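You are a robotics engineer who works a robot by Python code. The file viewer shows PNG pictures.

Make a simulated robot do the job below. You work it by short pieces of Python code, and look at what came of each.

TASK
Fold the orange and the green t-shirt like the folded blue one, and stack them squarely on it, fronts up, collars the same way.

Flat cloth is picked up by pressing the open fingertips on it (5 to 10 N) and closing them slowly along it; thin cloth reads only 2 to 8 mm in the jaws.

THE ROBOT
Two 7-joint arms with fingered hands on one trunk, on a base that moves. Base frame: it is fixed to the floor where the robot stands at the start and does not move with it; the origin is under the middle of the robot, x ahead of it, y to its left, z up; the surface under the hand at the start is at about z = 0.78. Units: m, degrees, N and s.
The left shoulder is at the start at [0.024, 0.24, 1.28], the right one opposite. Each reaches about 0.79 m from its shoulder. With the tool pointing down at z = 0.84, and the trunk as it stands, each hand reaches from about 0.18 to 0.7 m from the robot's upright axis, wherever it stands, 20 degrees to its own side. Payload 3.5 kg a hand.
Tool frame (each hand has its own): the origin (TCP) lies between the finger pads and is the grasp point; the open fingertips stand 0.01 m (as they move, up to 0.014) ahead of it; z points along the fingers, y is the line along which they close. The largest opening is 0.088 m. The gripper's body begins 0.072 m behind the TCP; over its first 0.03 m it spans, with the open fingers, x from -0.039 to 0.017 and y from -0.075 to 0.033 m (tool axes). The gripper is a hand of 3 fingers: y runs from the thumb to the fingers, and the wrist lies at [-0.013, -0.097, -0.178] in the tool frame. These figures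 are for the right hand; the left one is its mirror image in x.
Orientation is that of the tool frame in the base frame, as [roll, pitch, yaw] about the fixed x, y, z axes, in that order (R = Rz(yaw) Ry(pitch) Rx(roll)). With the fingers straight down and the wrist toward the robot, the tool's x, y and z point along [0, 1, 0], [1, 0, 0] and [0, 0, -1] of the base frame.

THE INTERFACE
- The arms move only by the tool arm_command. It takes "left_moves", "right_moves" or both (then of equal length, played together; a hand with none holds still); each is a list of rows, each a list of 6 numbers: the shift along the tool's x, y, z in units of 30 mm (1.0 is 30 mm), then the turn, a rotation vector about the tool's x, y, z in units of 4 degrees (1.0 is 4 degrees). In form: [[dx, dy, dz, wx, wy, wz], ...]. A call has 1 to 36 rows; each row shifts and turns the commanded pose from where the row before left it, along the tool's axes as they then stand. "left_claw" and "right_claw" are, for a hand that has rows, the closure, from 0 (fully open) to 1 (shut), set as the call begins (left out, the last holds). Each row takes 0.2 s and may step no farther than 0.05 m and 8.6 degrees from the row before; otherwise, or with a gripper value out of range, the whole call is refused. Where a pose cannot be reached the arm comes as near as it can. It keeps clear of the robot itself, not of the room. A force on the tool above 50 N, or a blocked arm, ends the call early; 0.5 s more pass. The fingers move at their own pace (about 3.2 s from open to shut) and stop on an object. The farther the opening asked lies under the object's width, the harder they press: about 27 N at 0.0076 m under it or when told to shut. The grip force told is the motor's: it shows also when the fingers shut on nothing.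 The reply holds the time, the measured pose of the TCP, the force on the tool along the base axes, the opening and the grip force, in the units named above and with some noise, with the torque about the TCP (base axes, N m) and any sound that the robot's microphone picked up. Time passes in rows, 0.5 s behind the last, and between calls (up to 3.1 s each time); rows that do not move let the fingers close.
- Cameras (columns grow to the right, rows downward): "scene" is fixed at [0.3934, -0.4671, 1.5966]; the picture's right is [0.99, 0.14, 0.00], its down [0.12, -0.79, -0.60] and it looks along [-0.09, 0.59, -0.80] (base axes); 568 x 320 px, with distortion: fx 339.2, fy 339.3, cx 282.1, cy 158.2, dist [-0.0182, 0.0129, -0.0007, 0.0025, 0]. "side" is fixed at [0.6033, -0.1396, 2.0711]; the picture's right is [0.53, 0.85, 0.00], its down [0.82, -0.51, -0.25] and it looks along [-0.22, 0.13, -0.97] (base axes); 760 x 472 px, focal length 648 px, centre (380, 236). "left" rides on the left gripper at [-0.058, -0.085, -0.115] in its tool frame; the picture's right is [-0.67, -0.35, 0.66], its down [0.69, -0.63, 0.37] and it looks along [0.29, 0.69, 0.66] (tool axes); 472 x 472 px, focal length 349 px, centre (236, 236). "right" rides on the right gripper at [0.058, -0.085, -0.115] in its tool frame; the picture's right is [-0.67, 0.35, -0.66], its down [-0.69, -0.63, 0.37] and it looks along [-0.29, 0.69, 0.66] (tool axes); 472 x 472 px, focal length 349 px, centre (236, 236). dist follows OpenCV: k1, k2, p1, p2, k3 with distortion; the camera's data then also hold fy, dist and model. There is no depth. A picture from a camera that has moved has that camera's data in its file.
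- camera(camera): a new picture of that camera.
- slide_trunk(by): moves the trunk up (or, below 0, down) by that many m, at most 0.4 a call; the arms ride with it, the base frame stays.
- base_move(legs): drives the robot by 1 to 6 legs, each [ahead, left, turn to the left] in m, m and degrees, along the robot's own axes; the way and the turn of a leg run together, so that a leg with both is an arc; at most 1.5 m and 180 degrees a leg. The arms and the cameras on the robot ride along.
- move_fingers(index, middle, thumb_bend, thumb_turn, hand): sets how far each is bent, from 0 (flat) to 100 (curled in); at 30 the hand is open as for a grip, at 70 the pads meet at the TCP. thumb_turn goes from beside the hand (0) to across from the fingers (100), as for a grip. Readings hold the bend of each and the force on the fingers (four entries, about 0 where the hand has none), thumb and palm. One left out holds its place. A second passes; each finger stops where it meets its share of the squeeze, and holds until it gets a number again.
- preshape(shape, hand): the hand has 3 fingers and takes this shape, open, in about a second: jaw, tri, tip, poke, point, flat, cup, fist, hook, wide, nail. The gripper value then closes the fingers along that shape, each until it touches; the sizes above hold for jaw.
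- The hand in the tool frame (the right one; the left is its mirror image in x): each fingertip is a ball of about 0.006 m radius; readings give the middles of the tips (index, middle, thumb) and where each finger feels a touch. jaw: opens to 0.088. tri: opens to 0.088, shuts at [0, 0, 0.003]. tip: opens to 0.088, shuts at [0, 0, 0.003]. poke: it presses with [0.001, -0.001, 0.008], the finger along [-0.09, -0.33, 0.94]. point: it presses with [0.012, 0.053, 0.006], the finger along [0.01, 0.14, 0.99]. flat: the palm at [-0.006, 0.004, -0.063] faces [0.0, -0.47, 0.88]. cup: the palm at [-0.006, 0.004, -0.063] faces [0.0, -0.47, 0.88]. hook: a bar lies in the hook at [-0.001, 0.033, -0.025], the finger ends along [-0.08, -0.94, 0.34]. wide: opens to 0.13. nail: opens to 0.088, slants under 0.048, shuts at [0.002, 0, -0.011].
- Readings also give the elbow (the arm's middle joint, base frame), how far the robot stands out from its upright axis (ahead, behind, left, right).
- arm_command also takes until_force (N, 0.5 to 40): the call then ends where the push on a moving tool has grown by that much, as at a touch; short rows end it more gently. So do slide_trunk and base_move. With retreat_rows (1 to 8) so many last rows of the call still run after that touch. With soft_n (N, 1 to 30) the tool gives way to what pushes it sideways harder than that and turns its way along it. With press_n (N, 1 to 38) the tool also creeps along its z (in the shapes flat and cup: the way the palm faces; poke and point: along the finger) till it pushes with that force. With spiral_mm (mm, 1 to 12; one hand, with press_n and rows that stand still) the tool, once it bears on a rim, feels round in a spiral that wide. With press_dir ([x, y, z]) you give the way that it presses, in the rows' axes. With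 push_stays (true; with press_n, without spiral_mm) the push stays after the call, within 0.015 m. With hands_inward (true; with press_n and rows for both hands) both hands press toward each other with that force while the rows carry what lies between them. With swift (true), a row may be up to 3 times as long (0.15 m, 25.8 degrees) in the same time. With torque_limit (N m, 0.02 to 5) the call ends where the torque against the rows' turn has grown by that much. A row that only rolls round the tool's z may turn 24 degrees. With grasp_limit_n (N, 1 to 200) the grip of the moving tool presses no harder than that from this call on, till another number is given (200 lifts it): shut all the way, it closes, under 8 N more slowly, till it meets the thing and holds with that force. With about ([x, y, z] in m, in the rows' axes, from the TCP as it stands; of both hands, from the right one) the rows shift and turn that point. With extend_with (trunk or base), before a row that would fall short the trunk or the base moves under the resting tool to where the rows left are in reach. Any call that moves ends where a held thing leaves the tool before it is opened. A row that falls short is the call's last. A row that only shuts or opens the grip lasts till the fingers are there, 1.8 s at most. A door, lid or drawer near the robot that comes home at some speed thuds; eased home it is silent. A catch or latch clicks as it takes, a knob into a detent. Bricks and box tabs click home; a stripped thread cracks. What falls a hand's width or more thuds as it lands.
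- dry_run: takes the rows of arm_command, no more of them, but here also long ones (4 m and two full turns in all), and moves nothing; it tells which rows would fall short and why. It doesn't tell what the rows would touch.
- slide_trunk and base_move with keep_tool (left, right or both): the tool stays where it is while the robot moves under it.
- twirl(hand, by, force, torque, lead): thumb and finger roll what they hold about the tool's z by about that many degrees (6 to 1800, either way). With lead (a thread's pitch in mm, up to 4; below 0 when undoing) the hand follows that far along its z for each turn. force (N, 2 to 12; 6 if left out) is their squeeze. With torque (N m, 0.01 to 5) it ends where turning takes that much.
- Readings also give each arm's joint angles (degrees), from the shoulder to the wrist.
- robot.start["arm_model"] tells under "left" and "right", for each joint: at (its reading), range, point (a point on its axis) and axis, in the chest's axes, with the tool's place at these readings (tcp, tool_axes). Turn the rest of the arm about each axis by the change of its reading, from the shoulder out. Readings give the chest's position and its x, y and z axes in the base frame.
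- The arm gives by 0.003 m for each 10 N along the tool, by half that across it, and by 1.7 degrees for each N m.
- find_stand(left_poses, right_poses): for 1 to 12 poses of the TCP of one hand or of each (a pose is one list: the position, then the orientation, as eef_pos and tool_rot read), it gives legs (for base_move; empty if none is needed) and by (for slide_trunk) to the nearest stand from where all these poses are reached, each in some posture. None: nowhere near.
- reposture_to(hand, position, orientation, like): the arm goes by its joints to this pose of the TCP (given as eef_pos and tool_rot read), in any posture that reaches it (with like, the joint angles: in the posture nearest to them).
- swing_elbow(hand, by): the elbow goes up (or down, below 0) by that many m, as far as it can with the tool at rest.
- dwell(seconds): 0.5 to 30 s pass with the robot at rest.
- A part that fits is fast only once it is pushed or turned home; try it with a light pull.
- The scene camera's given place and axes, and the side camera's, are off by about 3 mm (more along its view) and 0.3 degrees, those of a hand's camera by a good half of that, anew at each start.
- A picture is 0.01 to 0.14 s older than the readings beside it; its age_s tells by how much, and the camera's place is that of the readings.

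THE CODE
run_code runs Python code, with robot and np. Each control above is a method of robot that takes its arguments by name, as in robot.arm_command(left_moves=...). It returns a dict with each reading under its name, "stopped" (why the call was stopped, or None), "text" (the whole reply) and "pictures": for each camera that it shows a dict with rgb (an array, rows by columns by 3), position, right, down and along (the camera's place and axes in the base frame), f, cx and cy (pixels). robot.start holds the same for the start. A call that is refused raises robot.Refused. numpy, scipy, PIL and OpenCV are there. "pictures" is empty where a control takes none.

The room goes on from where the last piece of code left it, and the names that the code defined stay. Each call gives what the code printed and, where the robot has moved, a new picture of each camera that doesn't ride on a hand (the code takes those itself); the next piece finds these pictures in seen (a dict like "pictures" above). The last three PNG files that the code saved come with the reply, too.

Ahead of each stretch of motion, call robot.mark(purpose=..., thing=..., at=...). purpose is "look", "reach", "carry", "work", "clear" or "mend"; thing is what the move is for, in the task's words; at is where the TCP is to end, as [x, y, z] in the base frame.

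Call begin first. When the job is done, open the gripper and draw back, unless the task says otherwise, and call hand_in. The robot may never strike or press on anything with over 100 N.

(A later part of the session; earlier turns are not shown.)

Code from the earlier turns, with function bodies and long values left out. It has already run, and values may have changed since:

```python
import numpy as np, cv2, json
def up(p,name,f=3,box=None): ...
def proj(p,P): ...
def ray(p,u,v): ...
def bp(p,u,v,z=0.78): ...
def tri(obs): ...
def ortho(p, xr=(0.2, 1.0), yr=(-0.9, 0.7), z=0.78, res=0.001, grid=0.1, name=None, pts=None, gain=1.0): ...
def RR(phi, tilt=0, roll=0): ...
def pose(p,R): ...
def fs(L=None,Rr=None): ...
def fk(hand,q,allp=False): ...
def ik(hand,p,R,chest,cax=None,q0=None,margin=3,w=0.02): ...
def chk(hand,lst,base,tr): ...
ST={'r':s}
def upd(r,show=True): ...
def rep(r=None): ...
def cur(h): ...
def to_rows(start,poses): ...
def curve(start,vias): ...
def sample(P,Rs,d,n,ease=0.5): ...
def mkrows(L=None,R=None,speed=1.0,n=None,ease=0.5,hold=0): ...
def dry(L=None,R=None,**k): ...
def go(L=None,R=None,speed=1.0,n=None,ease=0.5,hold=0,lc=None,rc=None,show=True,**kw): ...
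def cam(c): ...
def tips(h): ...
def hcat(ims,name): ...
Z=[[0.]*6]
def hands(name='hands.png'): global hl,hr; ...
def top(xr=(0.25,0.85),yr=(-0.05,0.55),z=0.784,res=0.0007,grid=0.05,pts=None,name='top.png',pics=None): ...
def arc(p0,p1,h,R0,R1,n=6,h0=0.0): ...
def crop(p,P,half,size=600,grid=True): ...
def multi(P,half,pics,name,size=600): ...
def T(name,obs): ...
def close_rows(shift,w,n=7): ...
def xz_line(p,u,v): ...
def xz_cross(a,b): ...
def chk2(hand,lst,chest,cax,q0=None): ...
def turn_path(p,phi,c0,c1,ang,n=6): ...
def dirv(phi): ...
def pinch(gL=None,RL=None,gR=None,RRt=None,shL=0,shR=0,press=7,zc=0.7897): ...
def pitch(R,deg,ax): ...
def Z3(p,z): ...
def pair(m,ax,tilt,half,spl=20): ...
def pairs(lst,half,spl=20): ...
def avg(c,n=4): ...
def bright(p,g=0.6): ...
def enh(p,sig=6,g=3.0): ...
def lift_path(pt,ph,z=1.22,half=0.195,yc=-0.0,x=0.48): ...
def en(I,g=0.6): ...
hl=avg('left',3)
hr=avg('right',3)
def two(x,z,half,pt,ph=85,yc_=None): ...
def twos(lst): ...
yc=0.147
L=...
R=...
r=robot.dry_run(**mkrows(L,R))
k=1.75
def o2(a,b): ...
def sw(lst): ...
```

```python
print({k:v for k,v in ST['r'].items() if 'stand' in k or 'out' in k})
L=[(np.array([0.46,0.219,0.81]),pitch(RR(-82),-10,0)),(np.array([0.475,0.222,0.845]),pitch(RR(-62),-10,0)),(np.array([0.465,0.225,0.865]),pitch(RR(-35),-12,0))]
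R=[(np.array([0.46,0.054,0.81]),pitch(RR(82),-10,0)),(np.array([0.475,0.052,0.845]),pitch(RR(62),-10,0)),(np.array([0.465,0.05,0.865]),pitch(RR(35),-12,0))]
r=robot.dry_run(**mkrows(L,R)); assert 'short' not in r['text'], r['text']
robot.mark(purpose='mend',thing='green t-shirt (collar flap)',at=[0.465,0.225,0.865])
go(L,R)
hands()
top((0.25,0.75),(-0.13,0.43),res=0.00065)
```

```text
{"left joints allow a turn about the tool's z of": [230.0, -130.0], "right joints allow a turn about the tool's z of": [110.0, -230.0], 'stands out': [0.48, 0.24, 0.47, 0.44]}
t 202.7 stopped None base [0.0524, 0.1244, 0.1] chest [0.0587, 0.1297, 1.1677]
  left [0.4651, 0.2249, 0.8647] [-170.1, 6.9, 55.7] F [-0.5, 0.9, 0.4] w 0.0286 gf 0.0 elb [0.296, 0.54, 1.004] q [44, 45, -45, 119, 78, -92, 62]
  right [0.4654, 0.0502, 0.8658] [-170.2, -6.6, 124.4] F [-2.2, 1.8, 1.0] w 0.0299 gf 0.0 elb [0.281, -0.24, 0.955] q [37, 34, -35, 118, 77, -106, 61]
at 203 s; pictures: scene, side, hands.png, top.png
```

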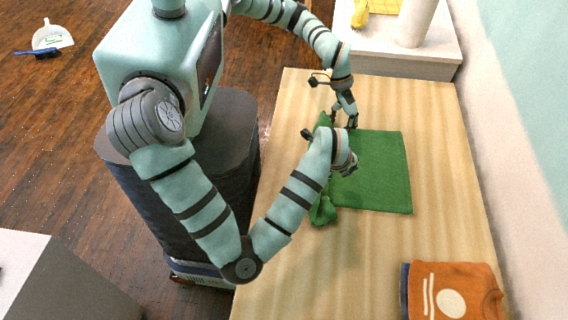

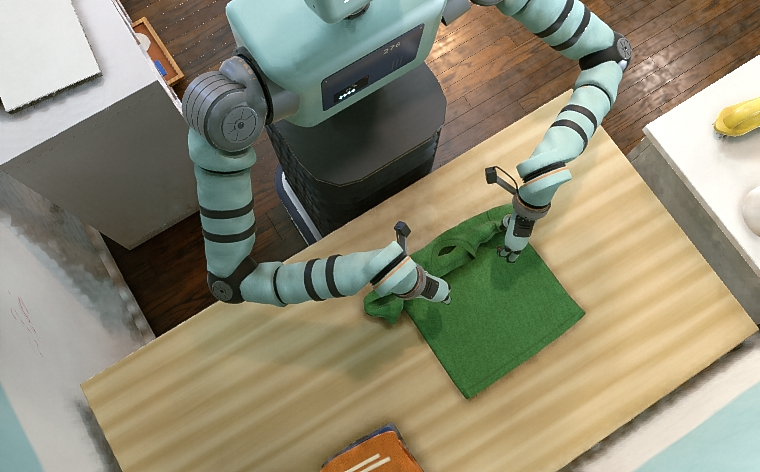

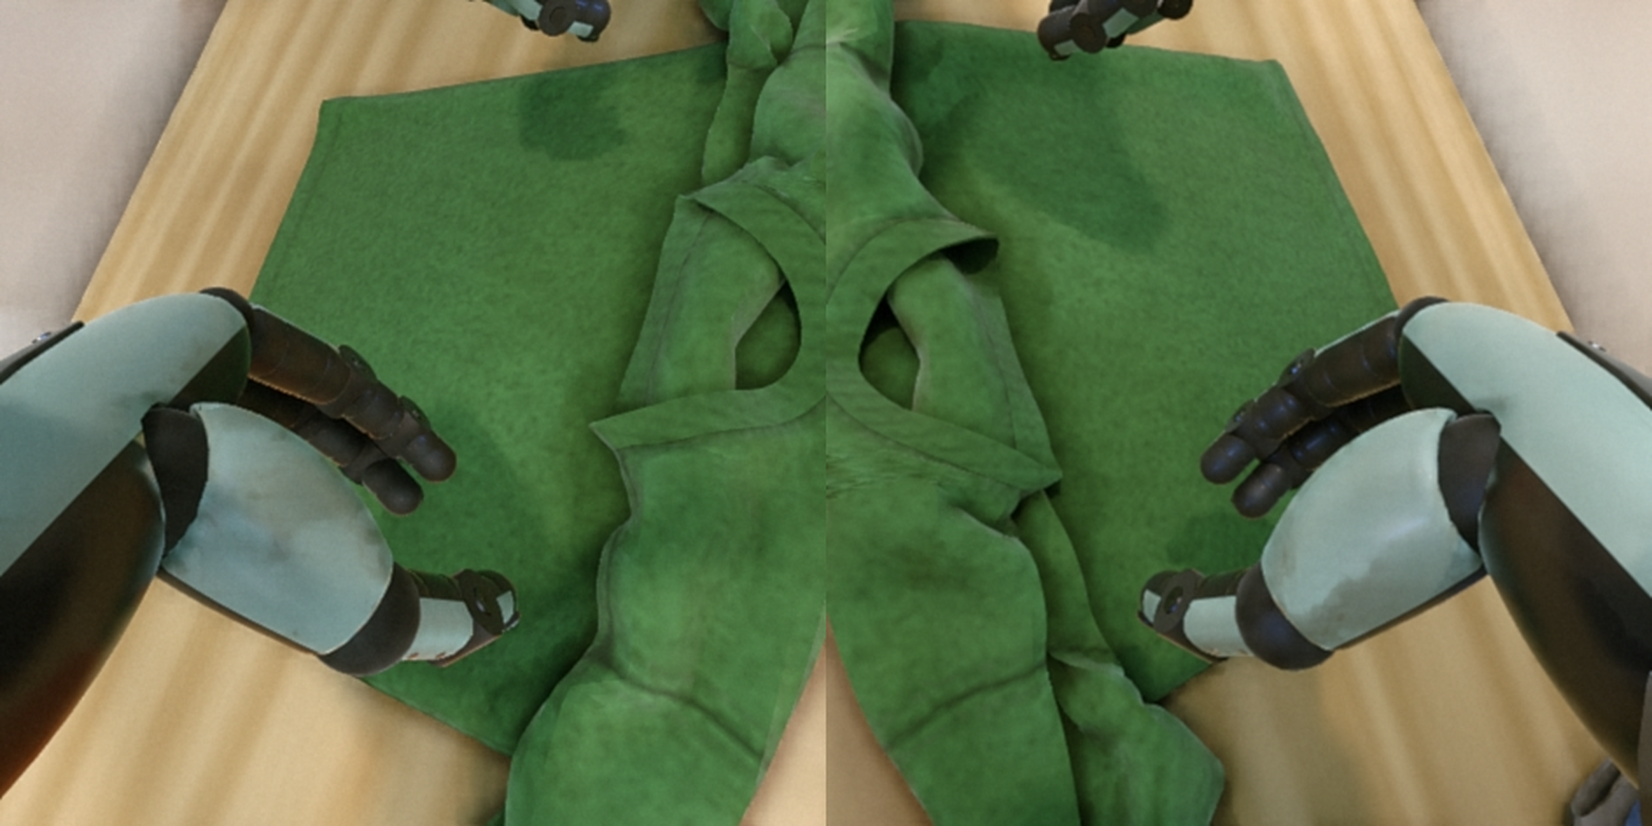

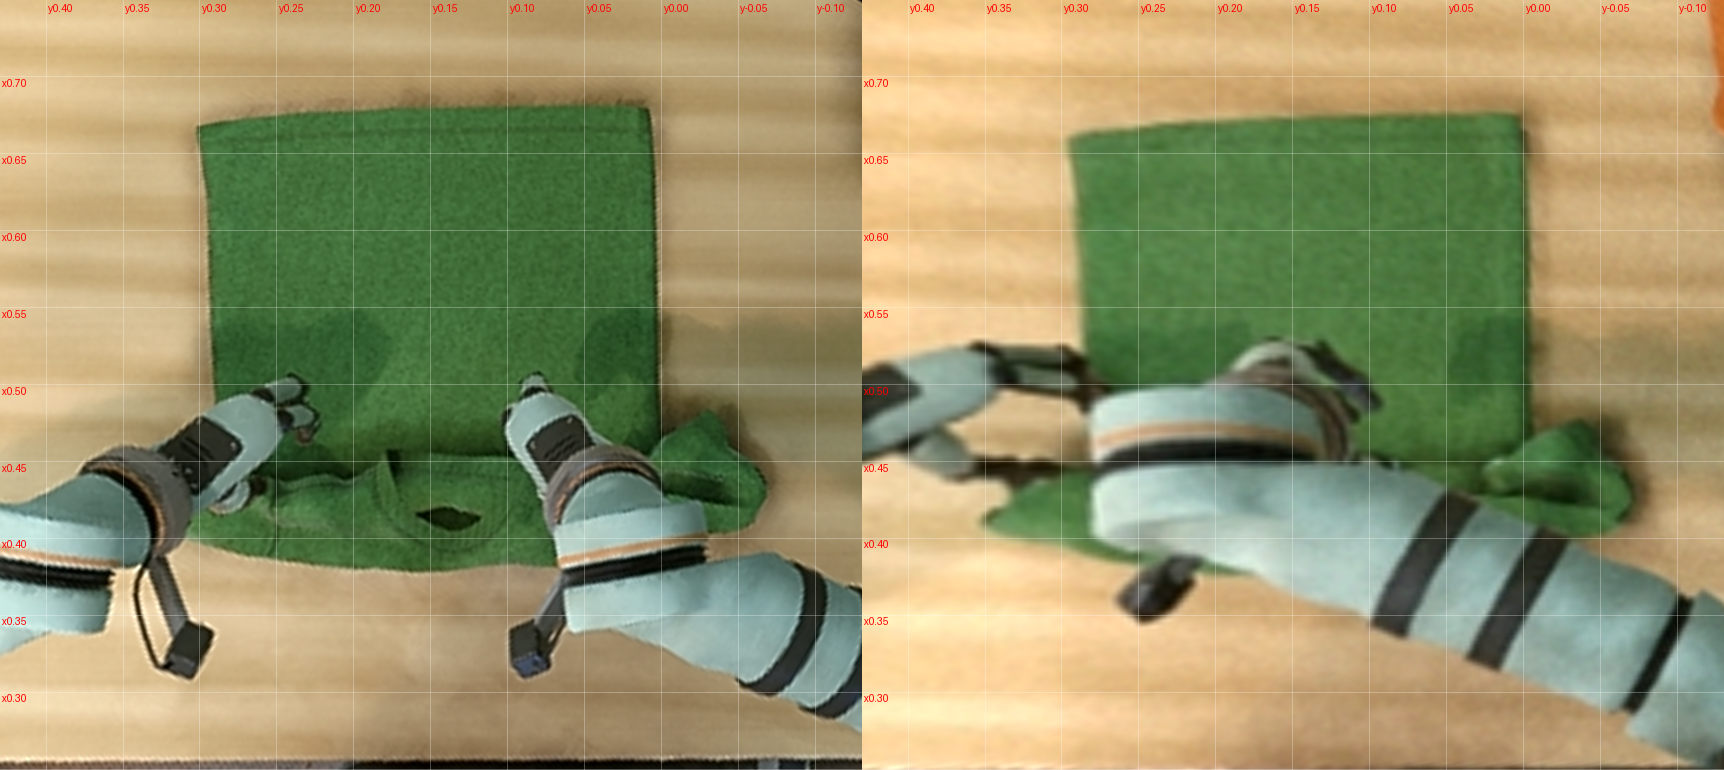

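```python
hl=avg('left',4);hr=avg('right',4); sd=avg('side',3)
cL=T('collar tip L',o2((590,426),(998,240)))
cR=T('collar tip R',o2((678,198),(1061,472)))
T('band L',o2((617,450),(958,217)))
T('band R',o2((712,187),(1022,492)))
T('front neck',o2((801,330),(860,355)))
hcat([en(ortho(p,(0.36,0.50),(0.0,0.30),0.81,0.00035,0.02),0.7) for p in (hl,hr)],'top.png')
hcat([en(crop(hl,(0.435,0.21,0.81),0.06,820),0.7),en(crop(hr,(0.435,0.06,0.81),0.06,820),0.7)],'m.png')
```

```text
collar tip L [0.4609 0.1745 0.7982] [[0.3, 0.1], [0.3, -0.1]]
collar tip R [0.4559 0.0848 0.8001] [[-0.3, -0.1], [-0.3, 0.1]]
band L [0.4483 0.1815 0.8024] [[0.3, 0.1], [0.3, -0.1]]
band R [0.4434 0.0816 0.8014] [[2.8, 0.4], [2.9, -1.0]]
front neck [0.4075 0.1335 0.8044] [[-1.1, -0.2], [-1.1, 0.1]]
at 203 s; pictures: top.png, m.png
```

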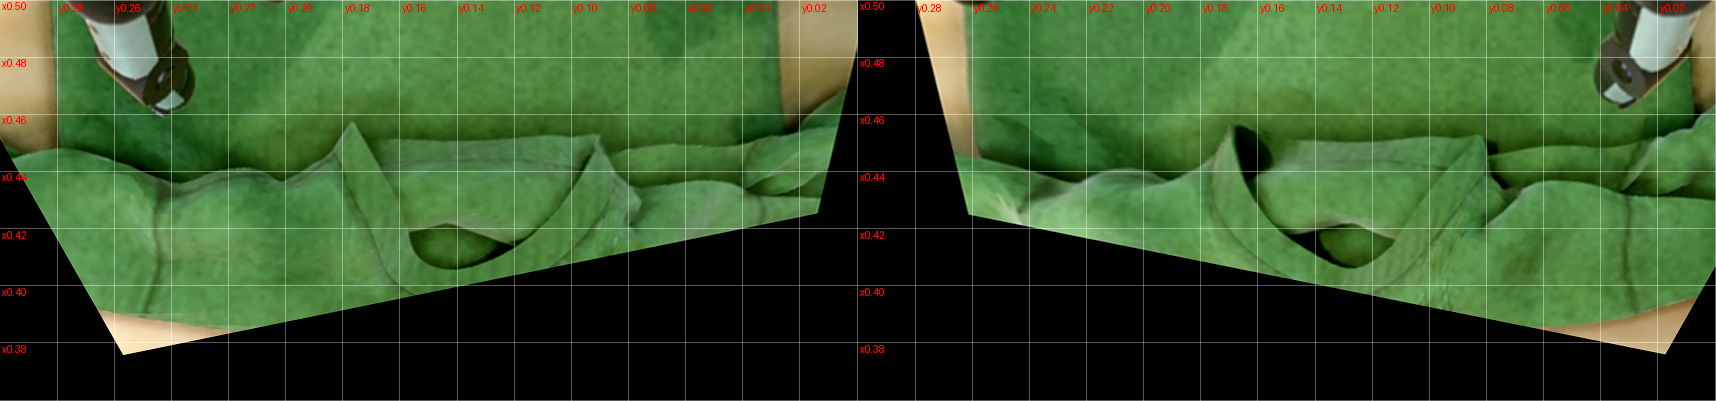

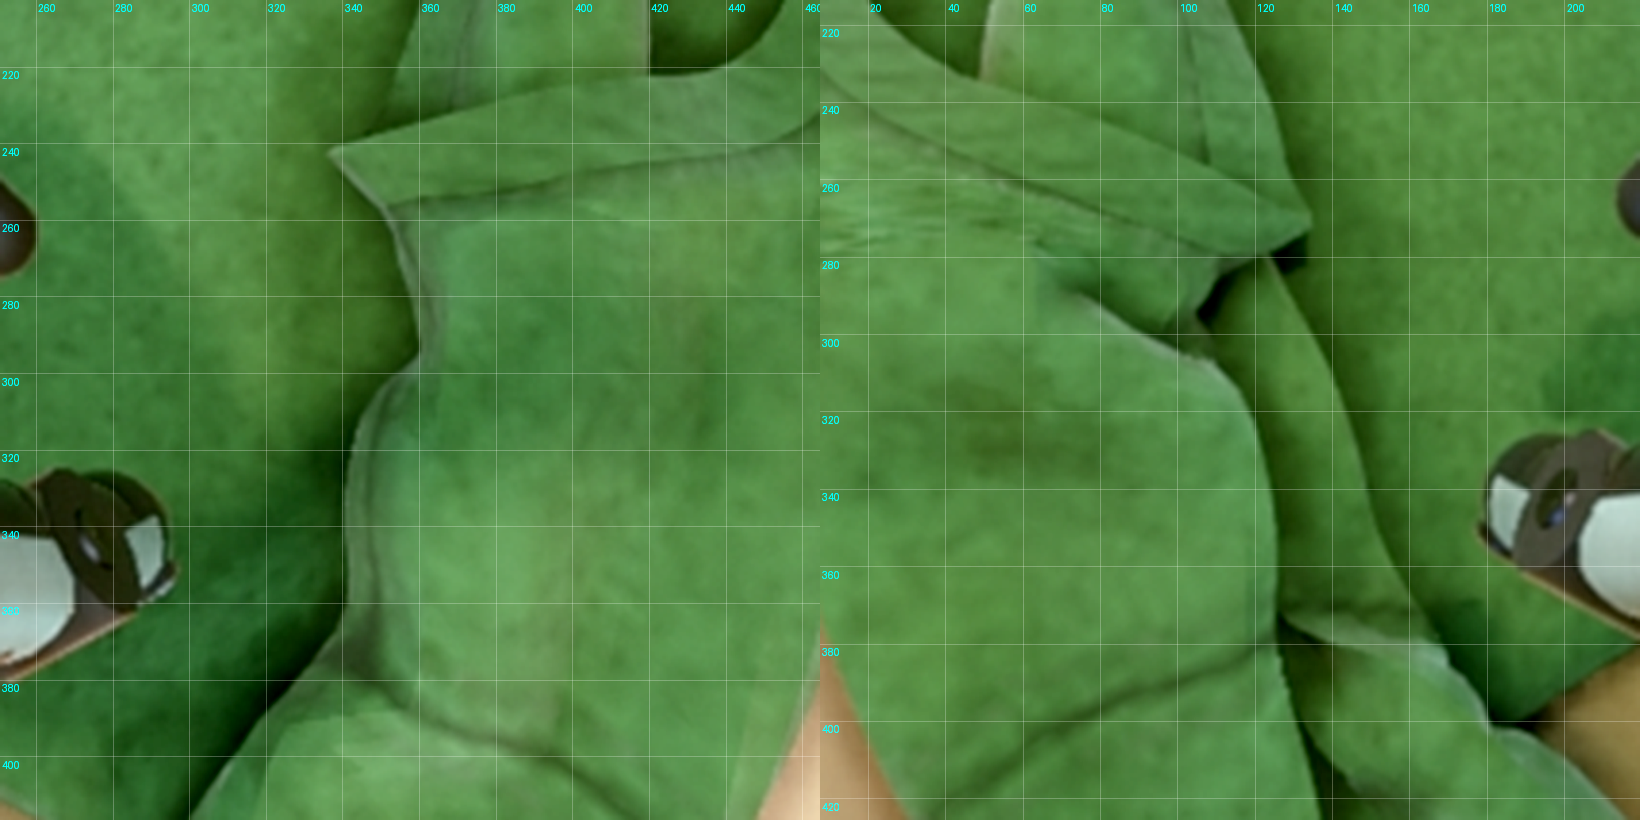

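```python
T('hem corner R',[(hl,321/k,100/k),(sd,467,399)])
T('hem corner L',[(hr,(1280-826)/k,62/k),(sd,585.5,313)])
for nm,p,uv in (('R',hl,(321/k,100/k)),('L',hr,((1280-826)/k,62/k))): print(nm,bp(p,*uv,0.785))
hcat([ortho(sd,(0.60,0.72),(0.24,0.36),0.785,0.0002,0.02),ortho(sd,(0.60,0.72),(-0.05,0.07),0.785,0.0002,0.02)],'top.png')
yc=0.151
rel=[(0.655,0.79,0.115,0,80),(0.63,0.88,0.115,12,80),(0.53,1.0,0.115,25,80),(0.41,1.11,0.115,30,80),(0.36,1.18,0.115,25,80)]
r0=ST['r']
for pt,ph in ((0,80),(25,80),(45,80),(0,60)):
    L,R=twos([(0.36,1.18,0.115,pt,ph)])
    for h,P in (('left',L),('right',R)): chk2(h,P,r0['chest position'],np.array(r0['chest axes']).T,[70,75,-20,125,125,-90,15])
L,R=twos(rel); dry(L,R,speed=1.6)
```

```text
hem corner R [0.6814 0.0099 0.795 ] [[1.7, -1.2], [1.1, 0.2]]
hem corner L [0.6685 0.3014 0.7848] [[-0.3, -0.6], [-0.2, 0.3]]
R [6.97672076e-01 7.31270608e-04 7.85000000e-01]
L [0.66840004 0.30055744 0.785     ]
left [0.36  0.266 1.18 ] err 0.0 mm 0.0 deg [ 78.  77. -26. 130. 150. -93.  28.] [0.29 0.61 1.22]
right [0.36  0.036 1.18 ] err 0.0 mm 0.0 deg [ 86.  69. -33. 130. 143. -92.  36.] [ 0.33 -0.32  1.23]
left [0.36  0.266 1.18 ] err 9.0 mm 2.5 deg [  69.   54.   -1.  141.  142. -123.   48.] [0.35 0.56 1.14]
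right [0.36  0.036 1.18 ] err 8.0 mm 2.3 deg [  75.   33.   -4.  141.  155. -156.   80.] [ 0.4  -0.2   1.12]
left [0.36  0.266 1.18 ] err 39.3 mm 11.2 deg [  69.   57.   -0.  141.  134. -117.   33.] [0.34 0.57 1.15]
right [0.36  0.036 1.18 ] err 37.7 mm 10.9 deg [  79.   32.   -6.  141.  151. -161.   74.] [ 0.41 -0.18  1.14]
left [0.36  0.266 1.18 ] err 0.0 mm 0.0 deg [ 83.  82. -29. 136. 140. -89.  49.] [0.27 0.62 1.25]
right [0.36  0.036 1.18 ] err 0.0 mm 0.0 deg [ 92.  72. -36. 136. 134. -91.  60.] [ 0.32 -0.32  1.26]
DRY left hand would fall short: row 21, 22 (row 21: joint 4 at its end (1 is at the shoulder); short by 0.019 m and 1.0 degrees; another posture of the arm reaches the last pose; with extend_with the robot looks for a place from which the rows are in reach)
right hand would fall short: row 21 (row 21: joint 4 at its end (1 is at the shoulder); short by 0.017 m and 1.0 degrees; another posture of the arm reaches the last pose; with extend_with the robot looks for a place from which the rows are in reach)
left fingertips at the last pose, as now bent (base frame): [[0.361, 0.246, 1.176], [0.373, 0.248, 1.183], [0.358, 0.287, 1.177]]
right fingertips at the last pose, as now bent (base frame): [[0.361, 0.056, 1.177], [0.373, 0.053, 1.182], [0.358, 0.014, 1.176]]
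at 203 s; pictures: scene, side, top.png
```

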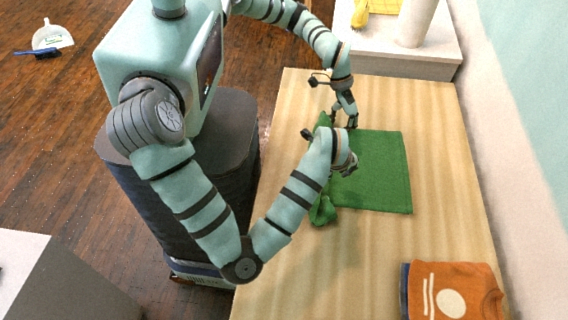

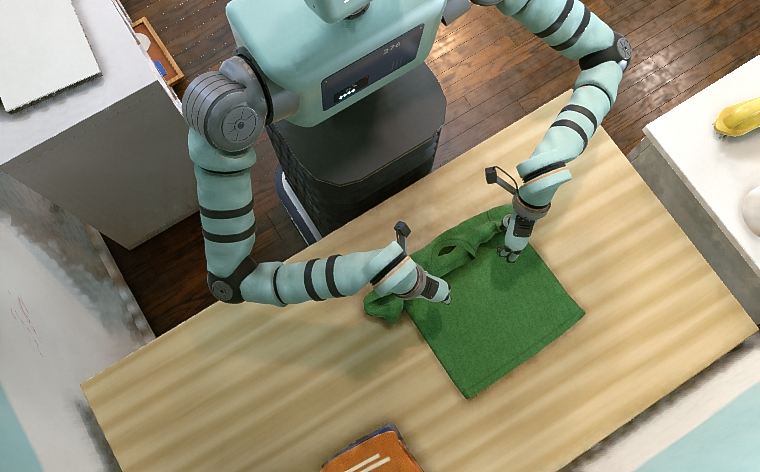

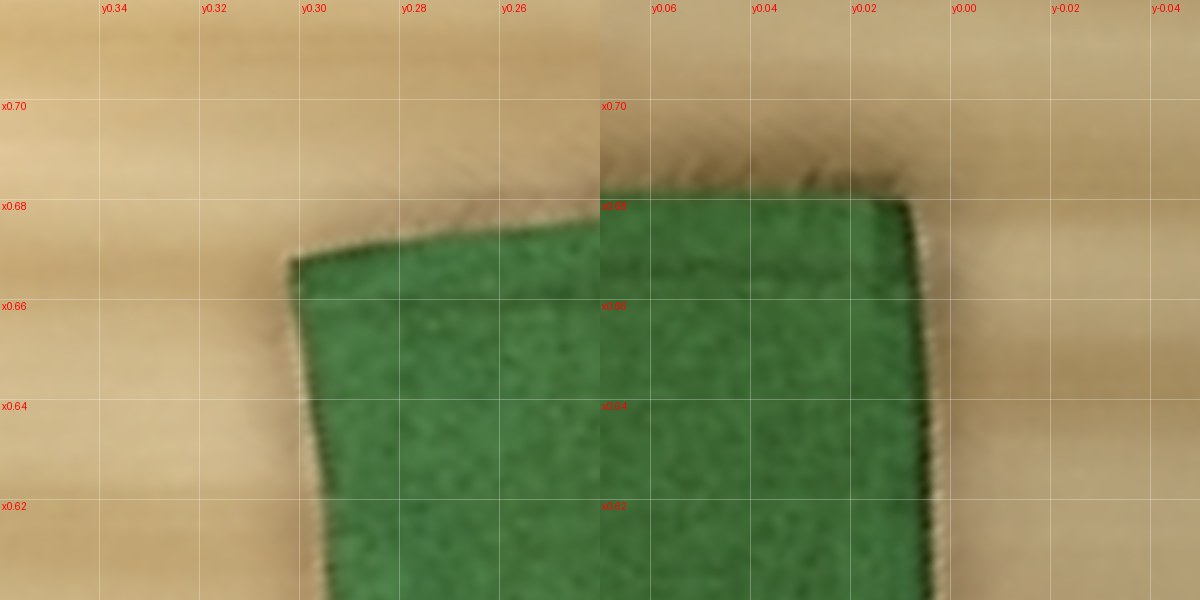

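```python
gL=np.array([0.648,0.2935,0])+0.017*dirv(-80); gR=np.array([0.660,0.012,0])+0.017*dirv(80)
L=[(np.array([0.56,0.255,0.862]),pitch(RR(-58),-5,0)),(Z3(gL-[0.012,0,0],0.835),RR(-77)),(Z3(gL,0.812),RR(-80))]
R=[(np.array([0.565,0.04,0.862]),pitch(RR(58),-5,0)),(Z3(gR-[0.012,0,0],0.835),RR(77)),(Z3(gR,0.812),RR(80))]
r=robot.dry_run(**mkrows(L+[(Z3(gL,0.787),RR(-80))],R+[(Z3(gR,0.787),RR(80))])); print(r['text']); assert 'short' not in r['text']
robot.mark(purpose='mend',thing='green t-shirt (hem corners)',at=[float(gL[0]),float(gL[1]),0.79])
go(L,R,lc=0.75,rc=0.75)
hl=avg('left',2);hr=avg('right',2)
hcat([en(ortho(hl,(0.59,0.71),(0.22,0.34),0.786,0.00015,0.02,pts=tips('left')),0.8),en(ortho(hr,(0.60,0.72),(-0.03,0.09),0.788,0.00015,0.02,pts=tips('right')),0.8)],'top.png')
```

```text
every row is in reach
left fingertips at the last pose, as now bent (base frame): [[0.65, 0.256, 0.783], [0.663, 0.259, 0.784], [0.647, 0.297, 0.785]]
right fingertips at the last pose, as now bent (base frame): [[0.661, 0.05, 0.783], [0.675, 0.048, 0.783], [0.659, 0.009, 0.784]]
t 205.4 stopped None base [0.0524, 0.1244, 0.1] chest [0.0604, 0.1298, 1.1676]
  left [0.6514, 0.2761, 0.8113] [180.0, 0.0, 9.7] F [-0.2, 1.0, -2.1] w 0.0216 gf 0.0 elb [0.367, 0.444, 1.027] q [60, 28, -35, 48, 108, -84, -44]
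  right [0.6634, 0.0291, 0.8109] [179.9, 0.0, 170.2] F [-2.0, 3.0, 0.5] w 0.0203 gf 0.1 elb [0.378, -0.135, 1.025] q [62, 18, -24, 40, 96, -86, -44]
at 205 s; pictures: scene, side, top.png
```

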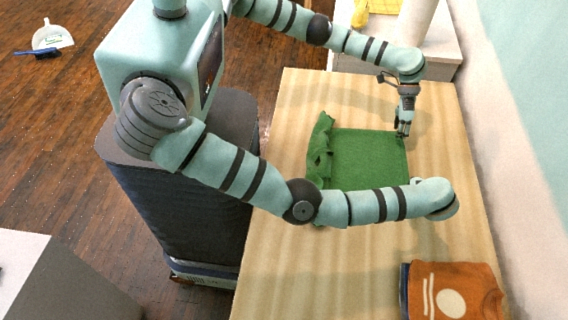

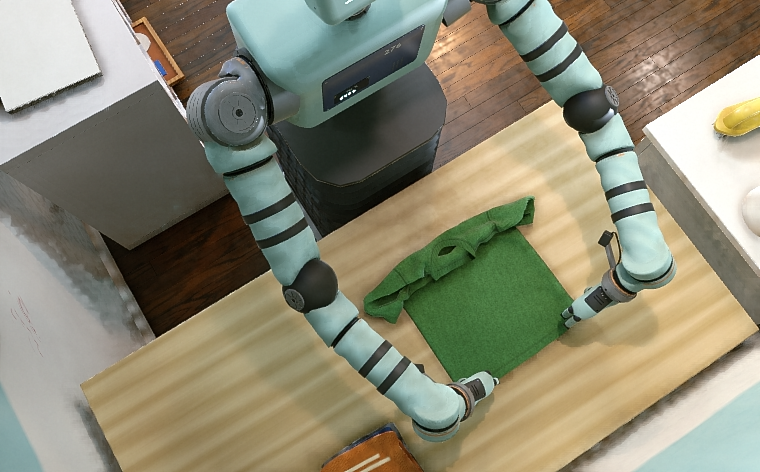

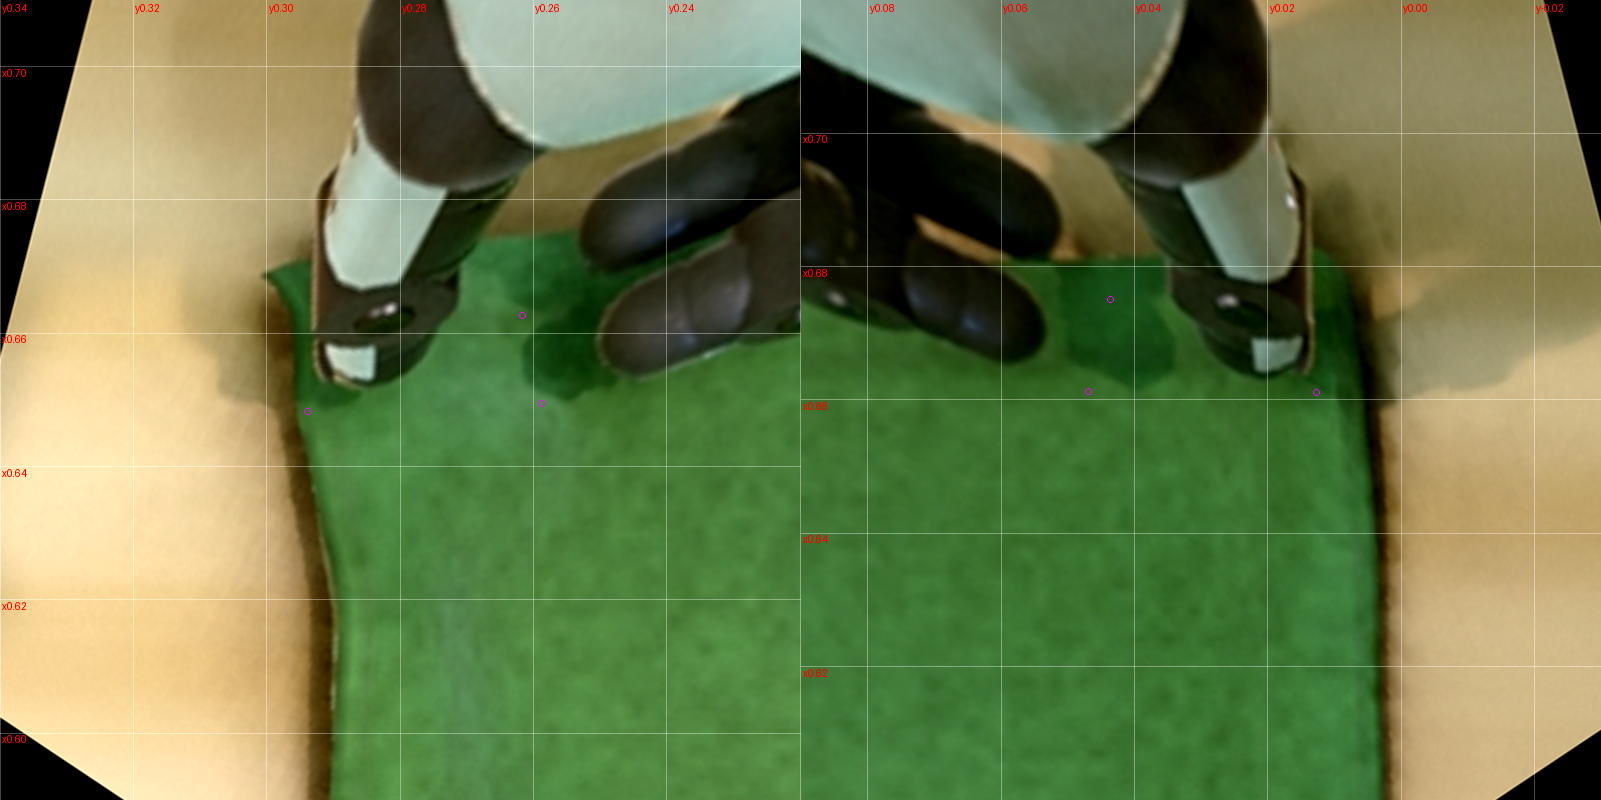

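```python
gL=np.array([0.6512,0.2738,0]); gR=np.array([0.6628,0.0285,0])
pinch(gL,RR(-80),gR,RR(80),0.008,0.008,press=7)
print(ST['r']['left_fingertips'],ST['r']['right_fingertips'])
pL,pR=cur('left')[0],cur('right')[0]; print(pL,pR,np.linalg.norm(pL-pR))
half=np.linalg.norm((pL-pR)[:2])/2; yc=(pL[1]+pR[1])/2; print(half,yc)
L,R=twos([(0.652,0.83,half,3,80),(0.62,0.895,half,12,80)])
L[0][0][0]-=0.004; R[0][0][0]+=0.004
robot.mark(purpose='mend',thing='green t-shirt',at=[0.62,yc+half,0.895])
go(L,R,speed=0.9)
print(ST['r']['left_fingertips'],ST['r']['right_fingertips'])
hands()
```

```text
t 206.7 stopped None base [0.0524, 0.1244, 0.1] chest [0.0593, 0.1298, 1.1678]
  left [0.6509, 0.2741, 0.7911] [179.9, 0.0, 10.2] F [0.2, 3.3, 2.3] w 0.0218 gf 0.1 elb [0.367, 0.433, 1.022] q [59, 25, -34, 43, 106, -82, -48]
  right [0.6625, 0.029, 0.7913] [179.8, 0.0, 170.2] F [-3.2, 3.1, 4.4] w 0.0205 gf 0.1 elb [0.379, -0.126, 1.025] q [62, 16, -23, 35, 95, -84, -50]
t 208.4 stopped None base [0.0524, 0.1244, 0.1] chest [0.0577, 0.1291, 1.1677]
  left [0.6524, 0.2648, 0.7915] [179.9, -0.1, 10.1] F [-2.3, 3.2, 9.1] w 0.0 gf 26.4 elb [0.37, 0.425, 1.024] q [60, 24, -34, 41, 106, -81, -49]
  right [0.6632, 0.0365, 0.7914] [179.8, 0.1, 170.2] F [-1.6, 2.0, 6.8] w 0.0 gf 26.9 elb [0.381, -0.118, 1.029] q [64, 15, -23, 32, 94, -82, -50]
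[[-0.0042, 0.0039, 0.0039], [0.0096, 0.0039, 0.0029], [0.0013, -0.0081, 0.0036]] [[0.0041, 0.0019, 0.003], [-0.0084, 0.0017, 0.0024], [-0.0012, -0.0042, 0.0026]]
[0.6524 0.2648 0.7915] [0.6632 0.0365 0.7914] 0.2285553324689669
0.11427765529621264 0.15064999999999998
t 210.0 stopped None base [0.0524, 0.1244, 0.1] chest [0.0601, 0.1297, 1.1676]
  left [0.6198, 0.2661, 0.8914] [178.2, -11.6, 10.0] F [-0.5, 2.0, -0.7] w 0.0 gf 27.1 elb [0.334, 0.511, 1.024] q [52, 40, -34, 84, 99, -79, -27]
  right [0.6204, 0.0369, 0.8932] [178.1, 11.7, 169.5] F [-3.3, 2.1, 0.1] w 0.0 gf 26.8 elb [0.338, -0.204, 0.992] q [50, 29, -25, 84, 90, -88, -22]
[[-0.0053, 0.0028, 0.0035], [0.0111, 0.0029, 0.0026], [0.0009, -0.0073, 0.0042]] [[0.0041, 0.0019, 0.003], [-0.0092, 0.0031, 0.0029], [-0.0012, -0.0029, 0.0027]]
at 210 s; pictures: scene, side, hands.png
```

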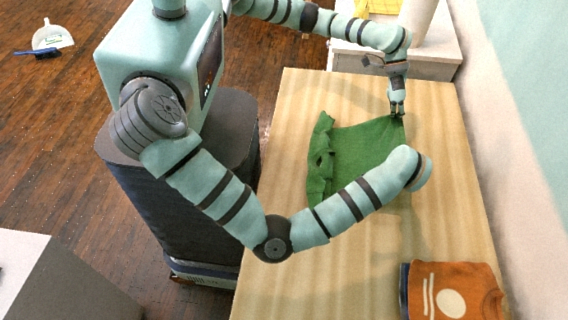

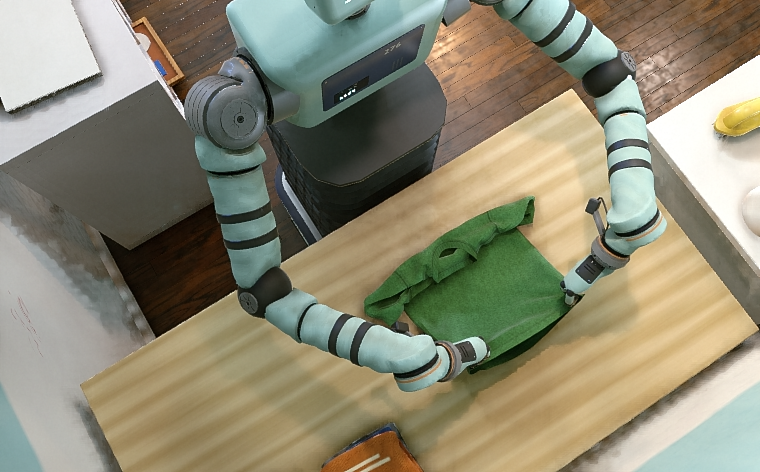

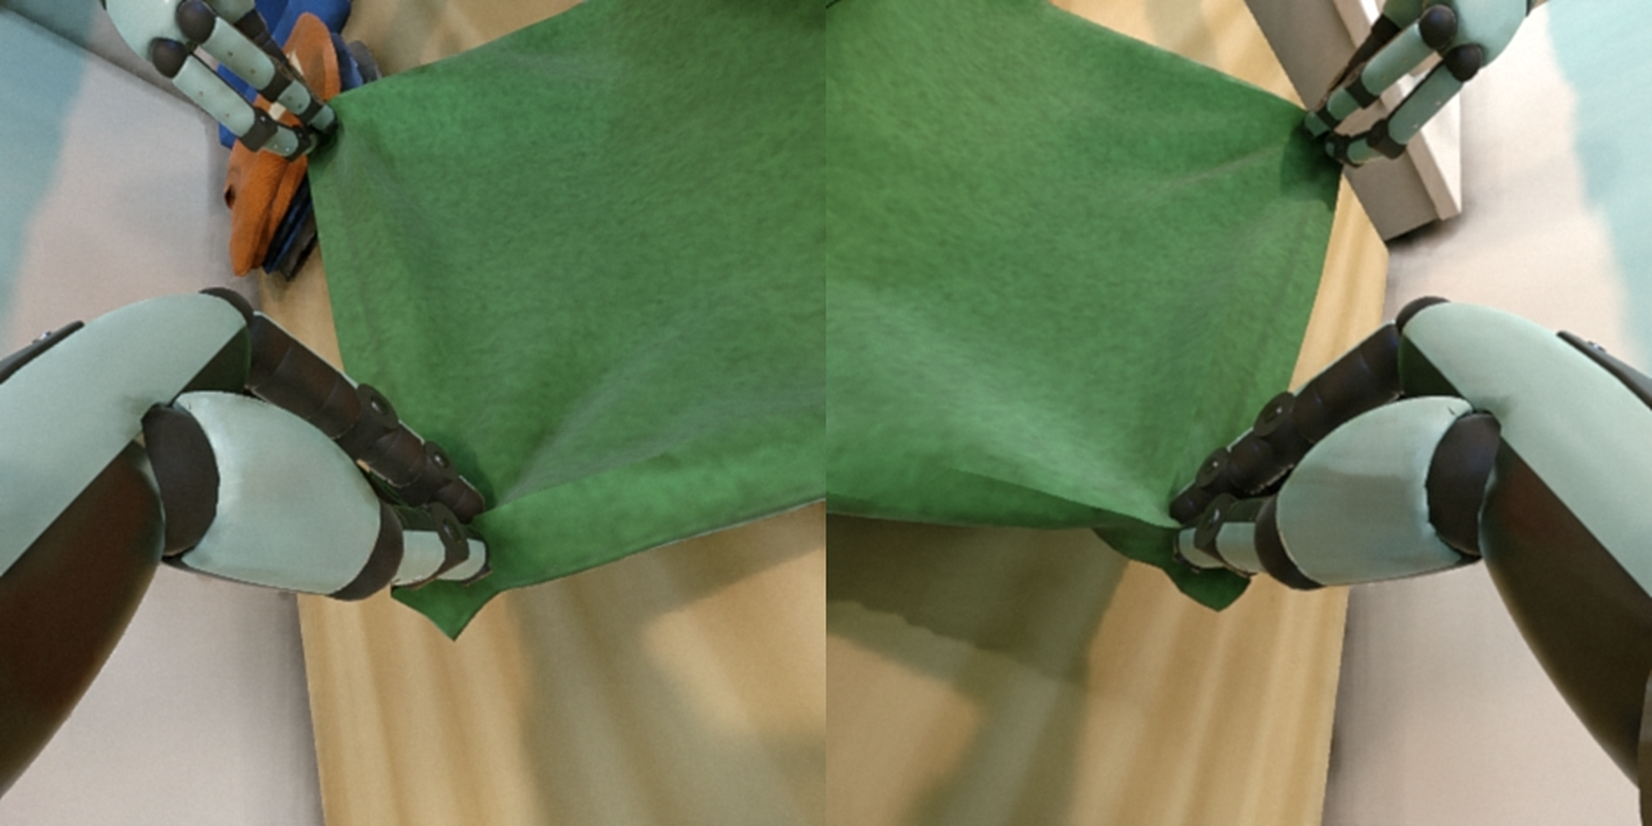

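```python
h2=0.1115
L,R=twos([(0.535,1.0,h2,20,80),(0.43,1.10,h2,16,80),(0.375,1.175,h2,8,80)])
r=robot.dry_run(**mkrows(L,R,speed=0.85)); print(r['text']); assert 'short' not in r['text']
robot.mark(purpose='mend',thing='green t-shirt',at=[0.375,yc+h2,1.175])
go(L,R,speed=0.85)
hands()
sd,sc=avg('side',3),avg('scene',3)
hcat([en(crop(sd,(0.37,yc,0.9),0.28,850),0.8),en(crop(sc,(0.37,yc,0.92),0.3,850),0.9)],'m.png')
```

```text
every row is in reach
left fingertips at the last pose, as now bent (base frame): [[0.371, 0.259, 1.17], [0.386, 0.261, 1.173], [0.375, 0.269, 1.17]]
right fingertips at the last pose, as now bent (base frame): [[0.372, 0.041, 1.172], [0.385, 0.04, 1.174], [0.377, 0.035, 1.172]]
t 213.3 stopped None base [0.0524, 0.1244, 0.1] chest [0.0583, 0.1298, 1.1674]
  left [0.3743, 0.2627, 1.1744] [178.4, -8.1, 10.2] F [0.5, 0.6, 0.7] w 0.0 gf 27.1 elb [0.287, 0.611, 1.221] q [77, 76, -25, 133, 141, -90, 26]
  right [0.375, 0.0386, 1.1756] [178.7, 7.8, 170.1] F [-3.6, 2.1, 0.8] w 0.0 gf 27.3 elb [0.349, -0.3, 1.196] q [80, 61, -23, 132, 137, -102, 42]
at 217 s; pictures: scene, side, hands.png, m.png
```

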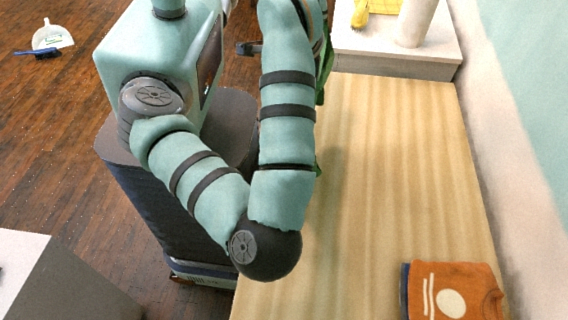

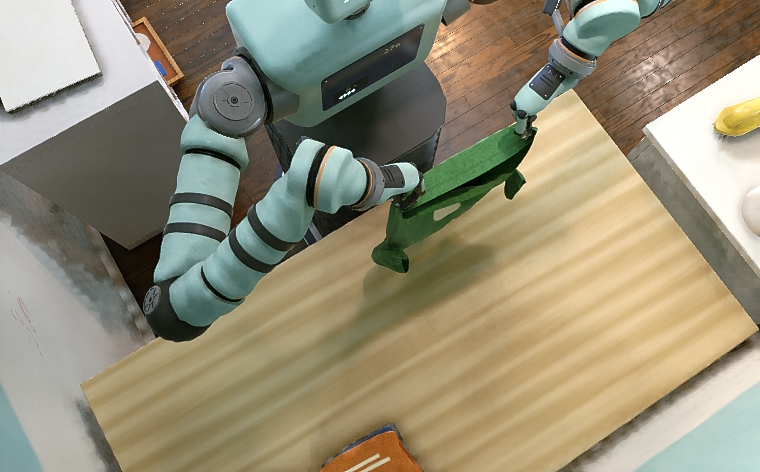

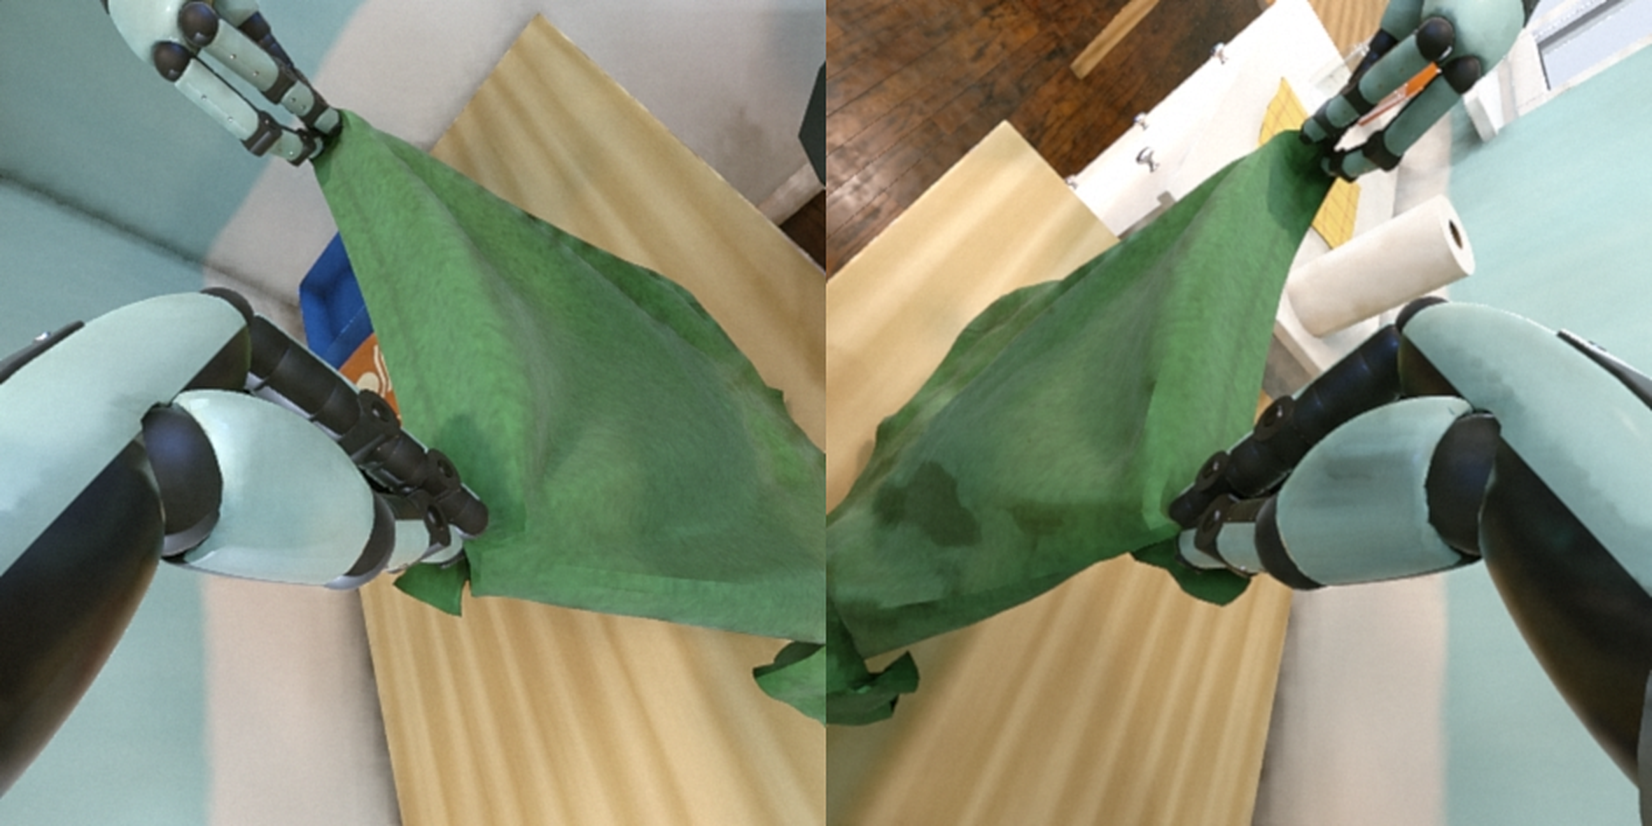

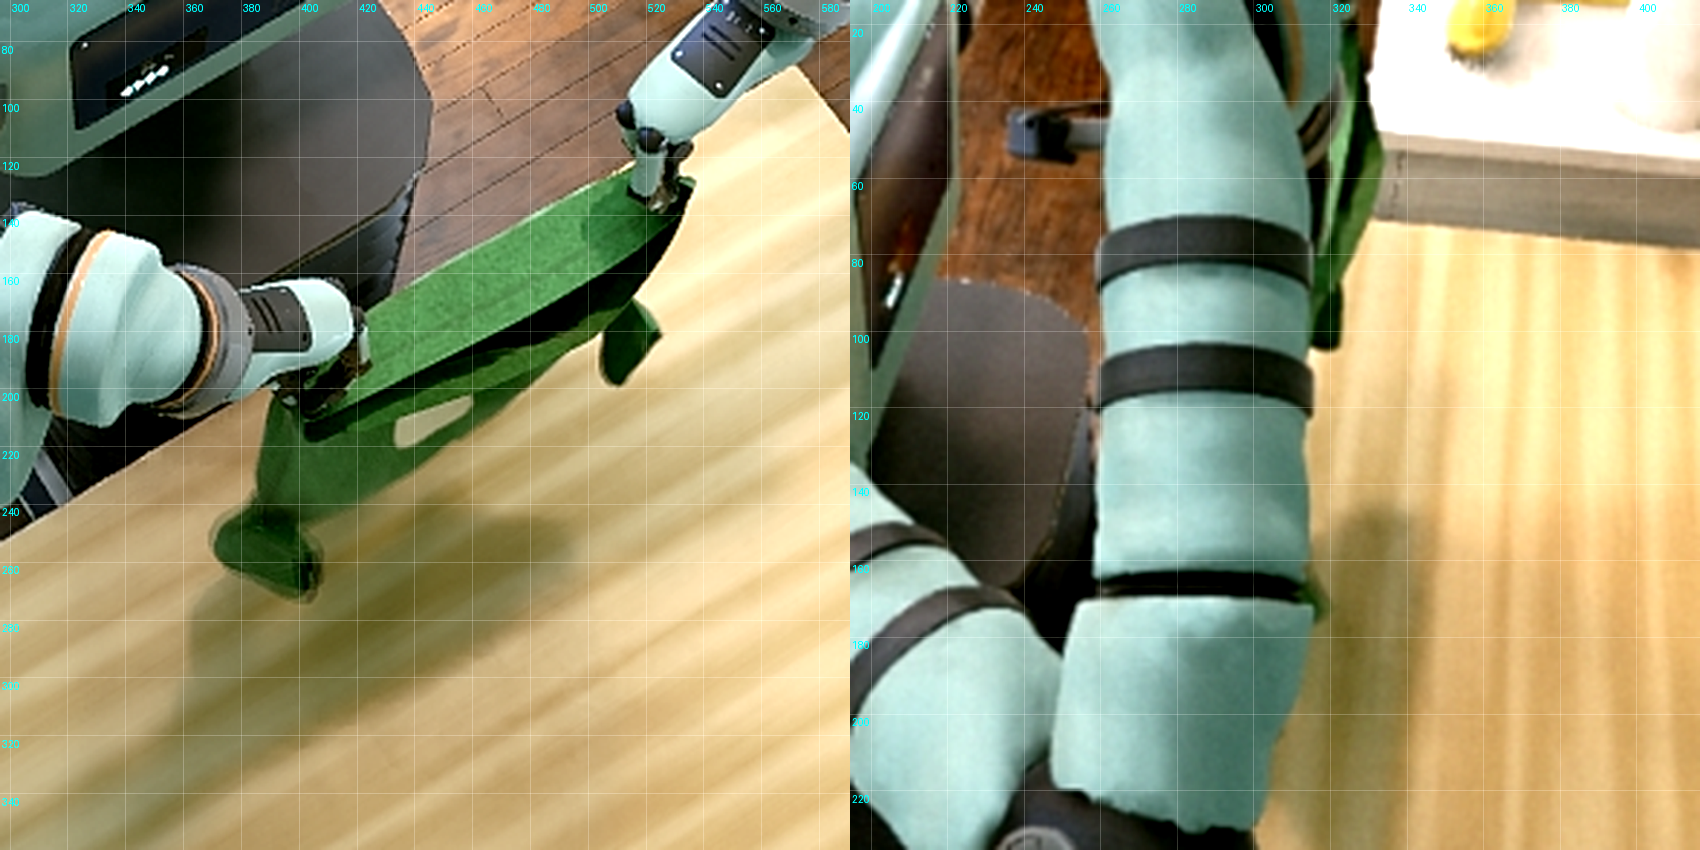

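```python
hl=cam('left');hr=cam('right'); sd=cam('side')
hcat([en(crop(hl,(0.35,0.12,0.82),0.17,800),0.8),en(crop(hr,(0.35,0.18,0.82),0.17,800),0.8)],'m.png')
print(ST['r']['left_fingertips'],ST['r']['right_fingertips'])
T('print',[(sd,446,211),(sd,446,211.01)]) if False else None
for x in (0.35,0.36,0.37,0.38):
    d=ray(hl,780/k,392/k); t=(x-hl['position'][0])/d[0]; print(x,(hl['position']+t*d).round(3))
for z in (0.785,0.80,0.82): print(z,bp(hl,780/k,392/k,z).round(3),bp(hr,(880-826)/k,425/k,z).round(3))
```

```text
[[-0.0054, 0.0, 0.0014], [0.011, 0.0048, 0.0043], [0.0028, 0.0003, 0.0017]] [[0.0049, 0.0004, 0.003], [-0.0092, 0.0031, 0.0029], [-0.0012, -0.0029, 0.0027]]
0.35 [0.35  0.005 0.625]
0.36 [ 0.36  -0.048  0.522]
0.37 [ 0.37  -0.101  0.419]
0.38 [ 0.38  -0.153  0.316]
0.785 [0.334 0.086 0.785] [0.351 0.195 0.785]
0.8 [0.333 0.094 0.8  ] [0.349 0.188 0.8  ]
0.82 [0.331 0.104 0.82 ] [0.347 0.179 0.82 ]
at 217 s; pictures: m.png
```

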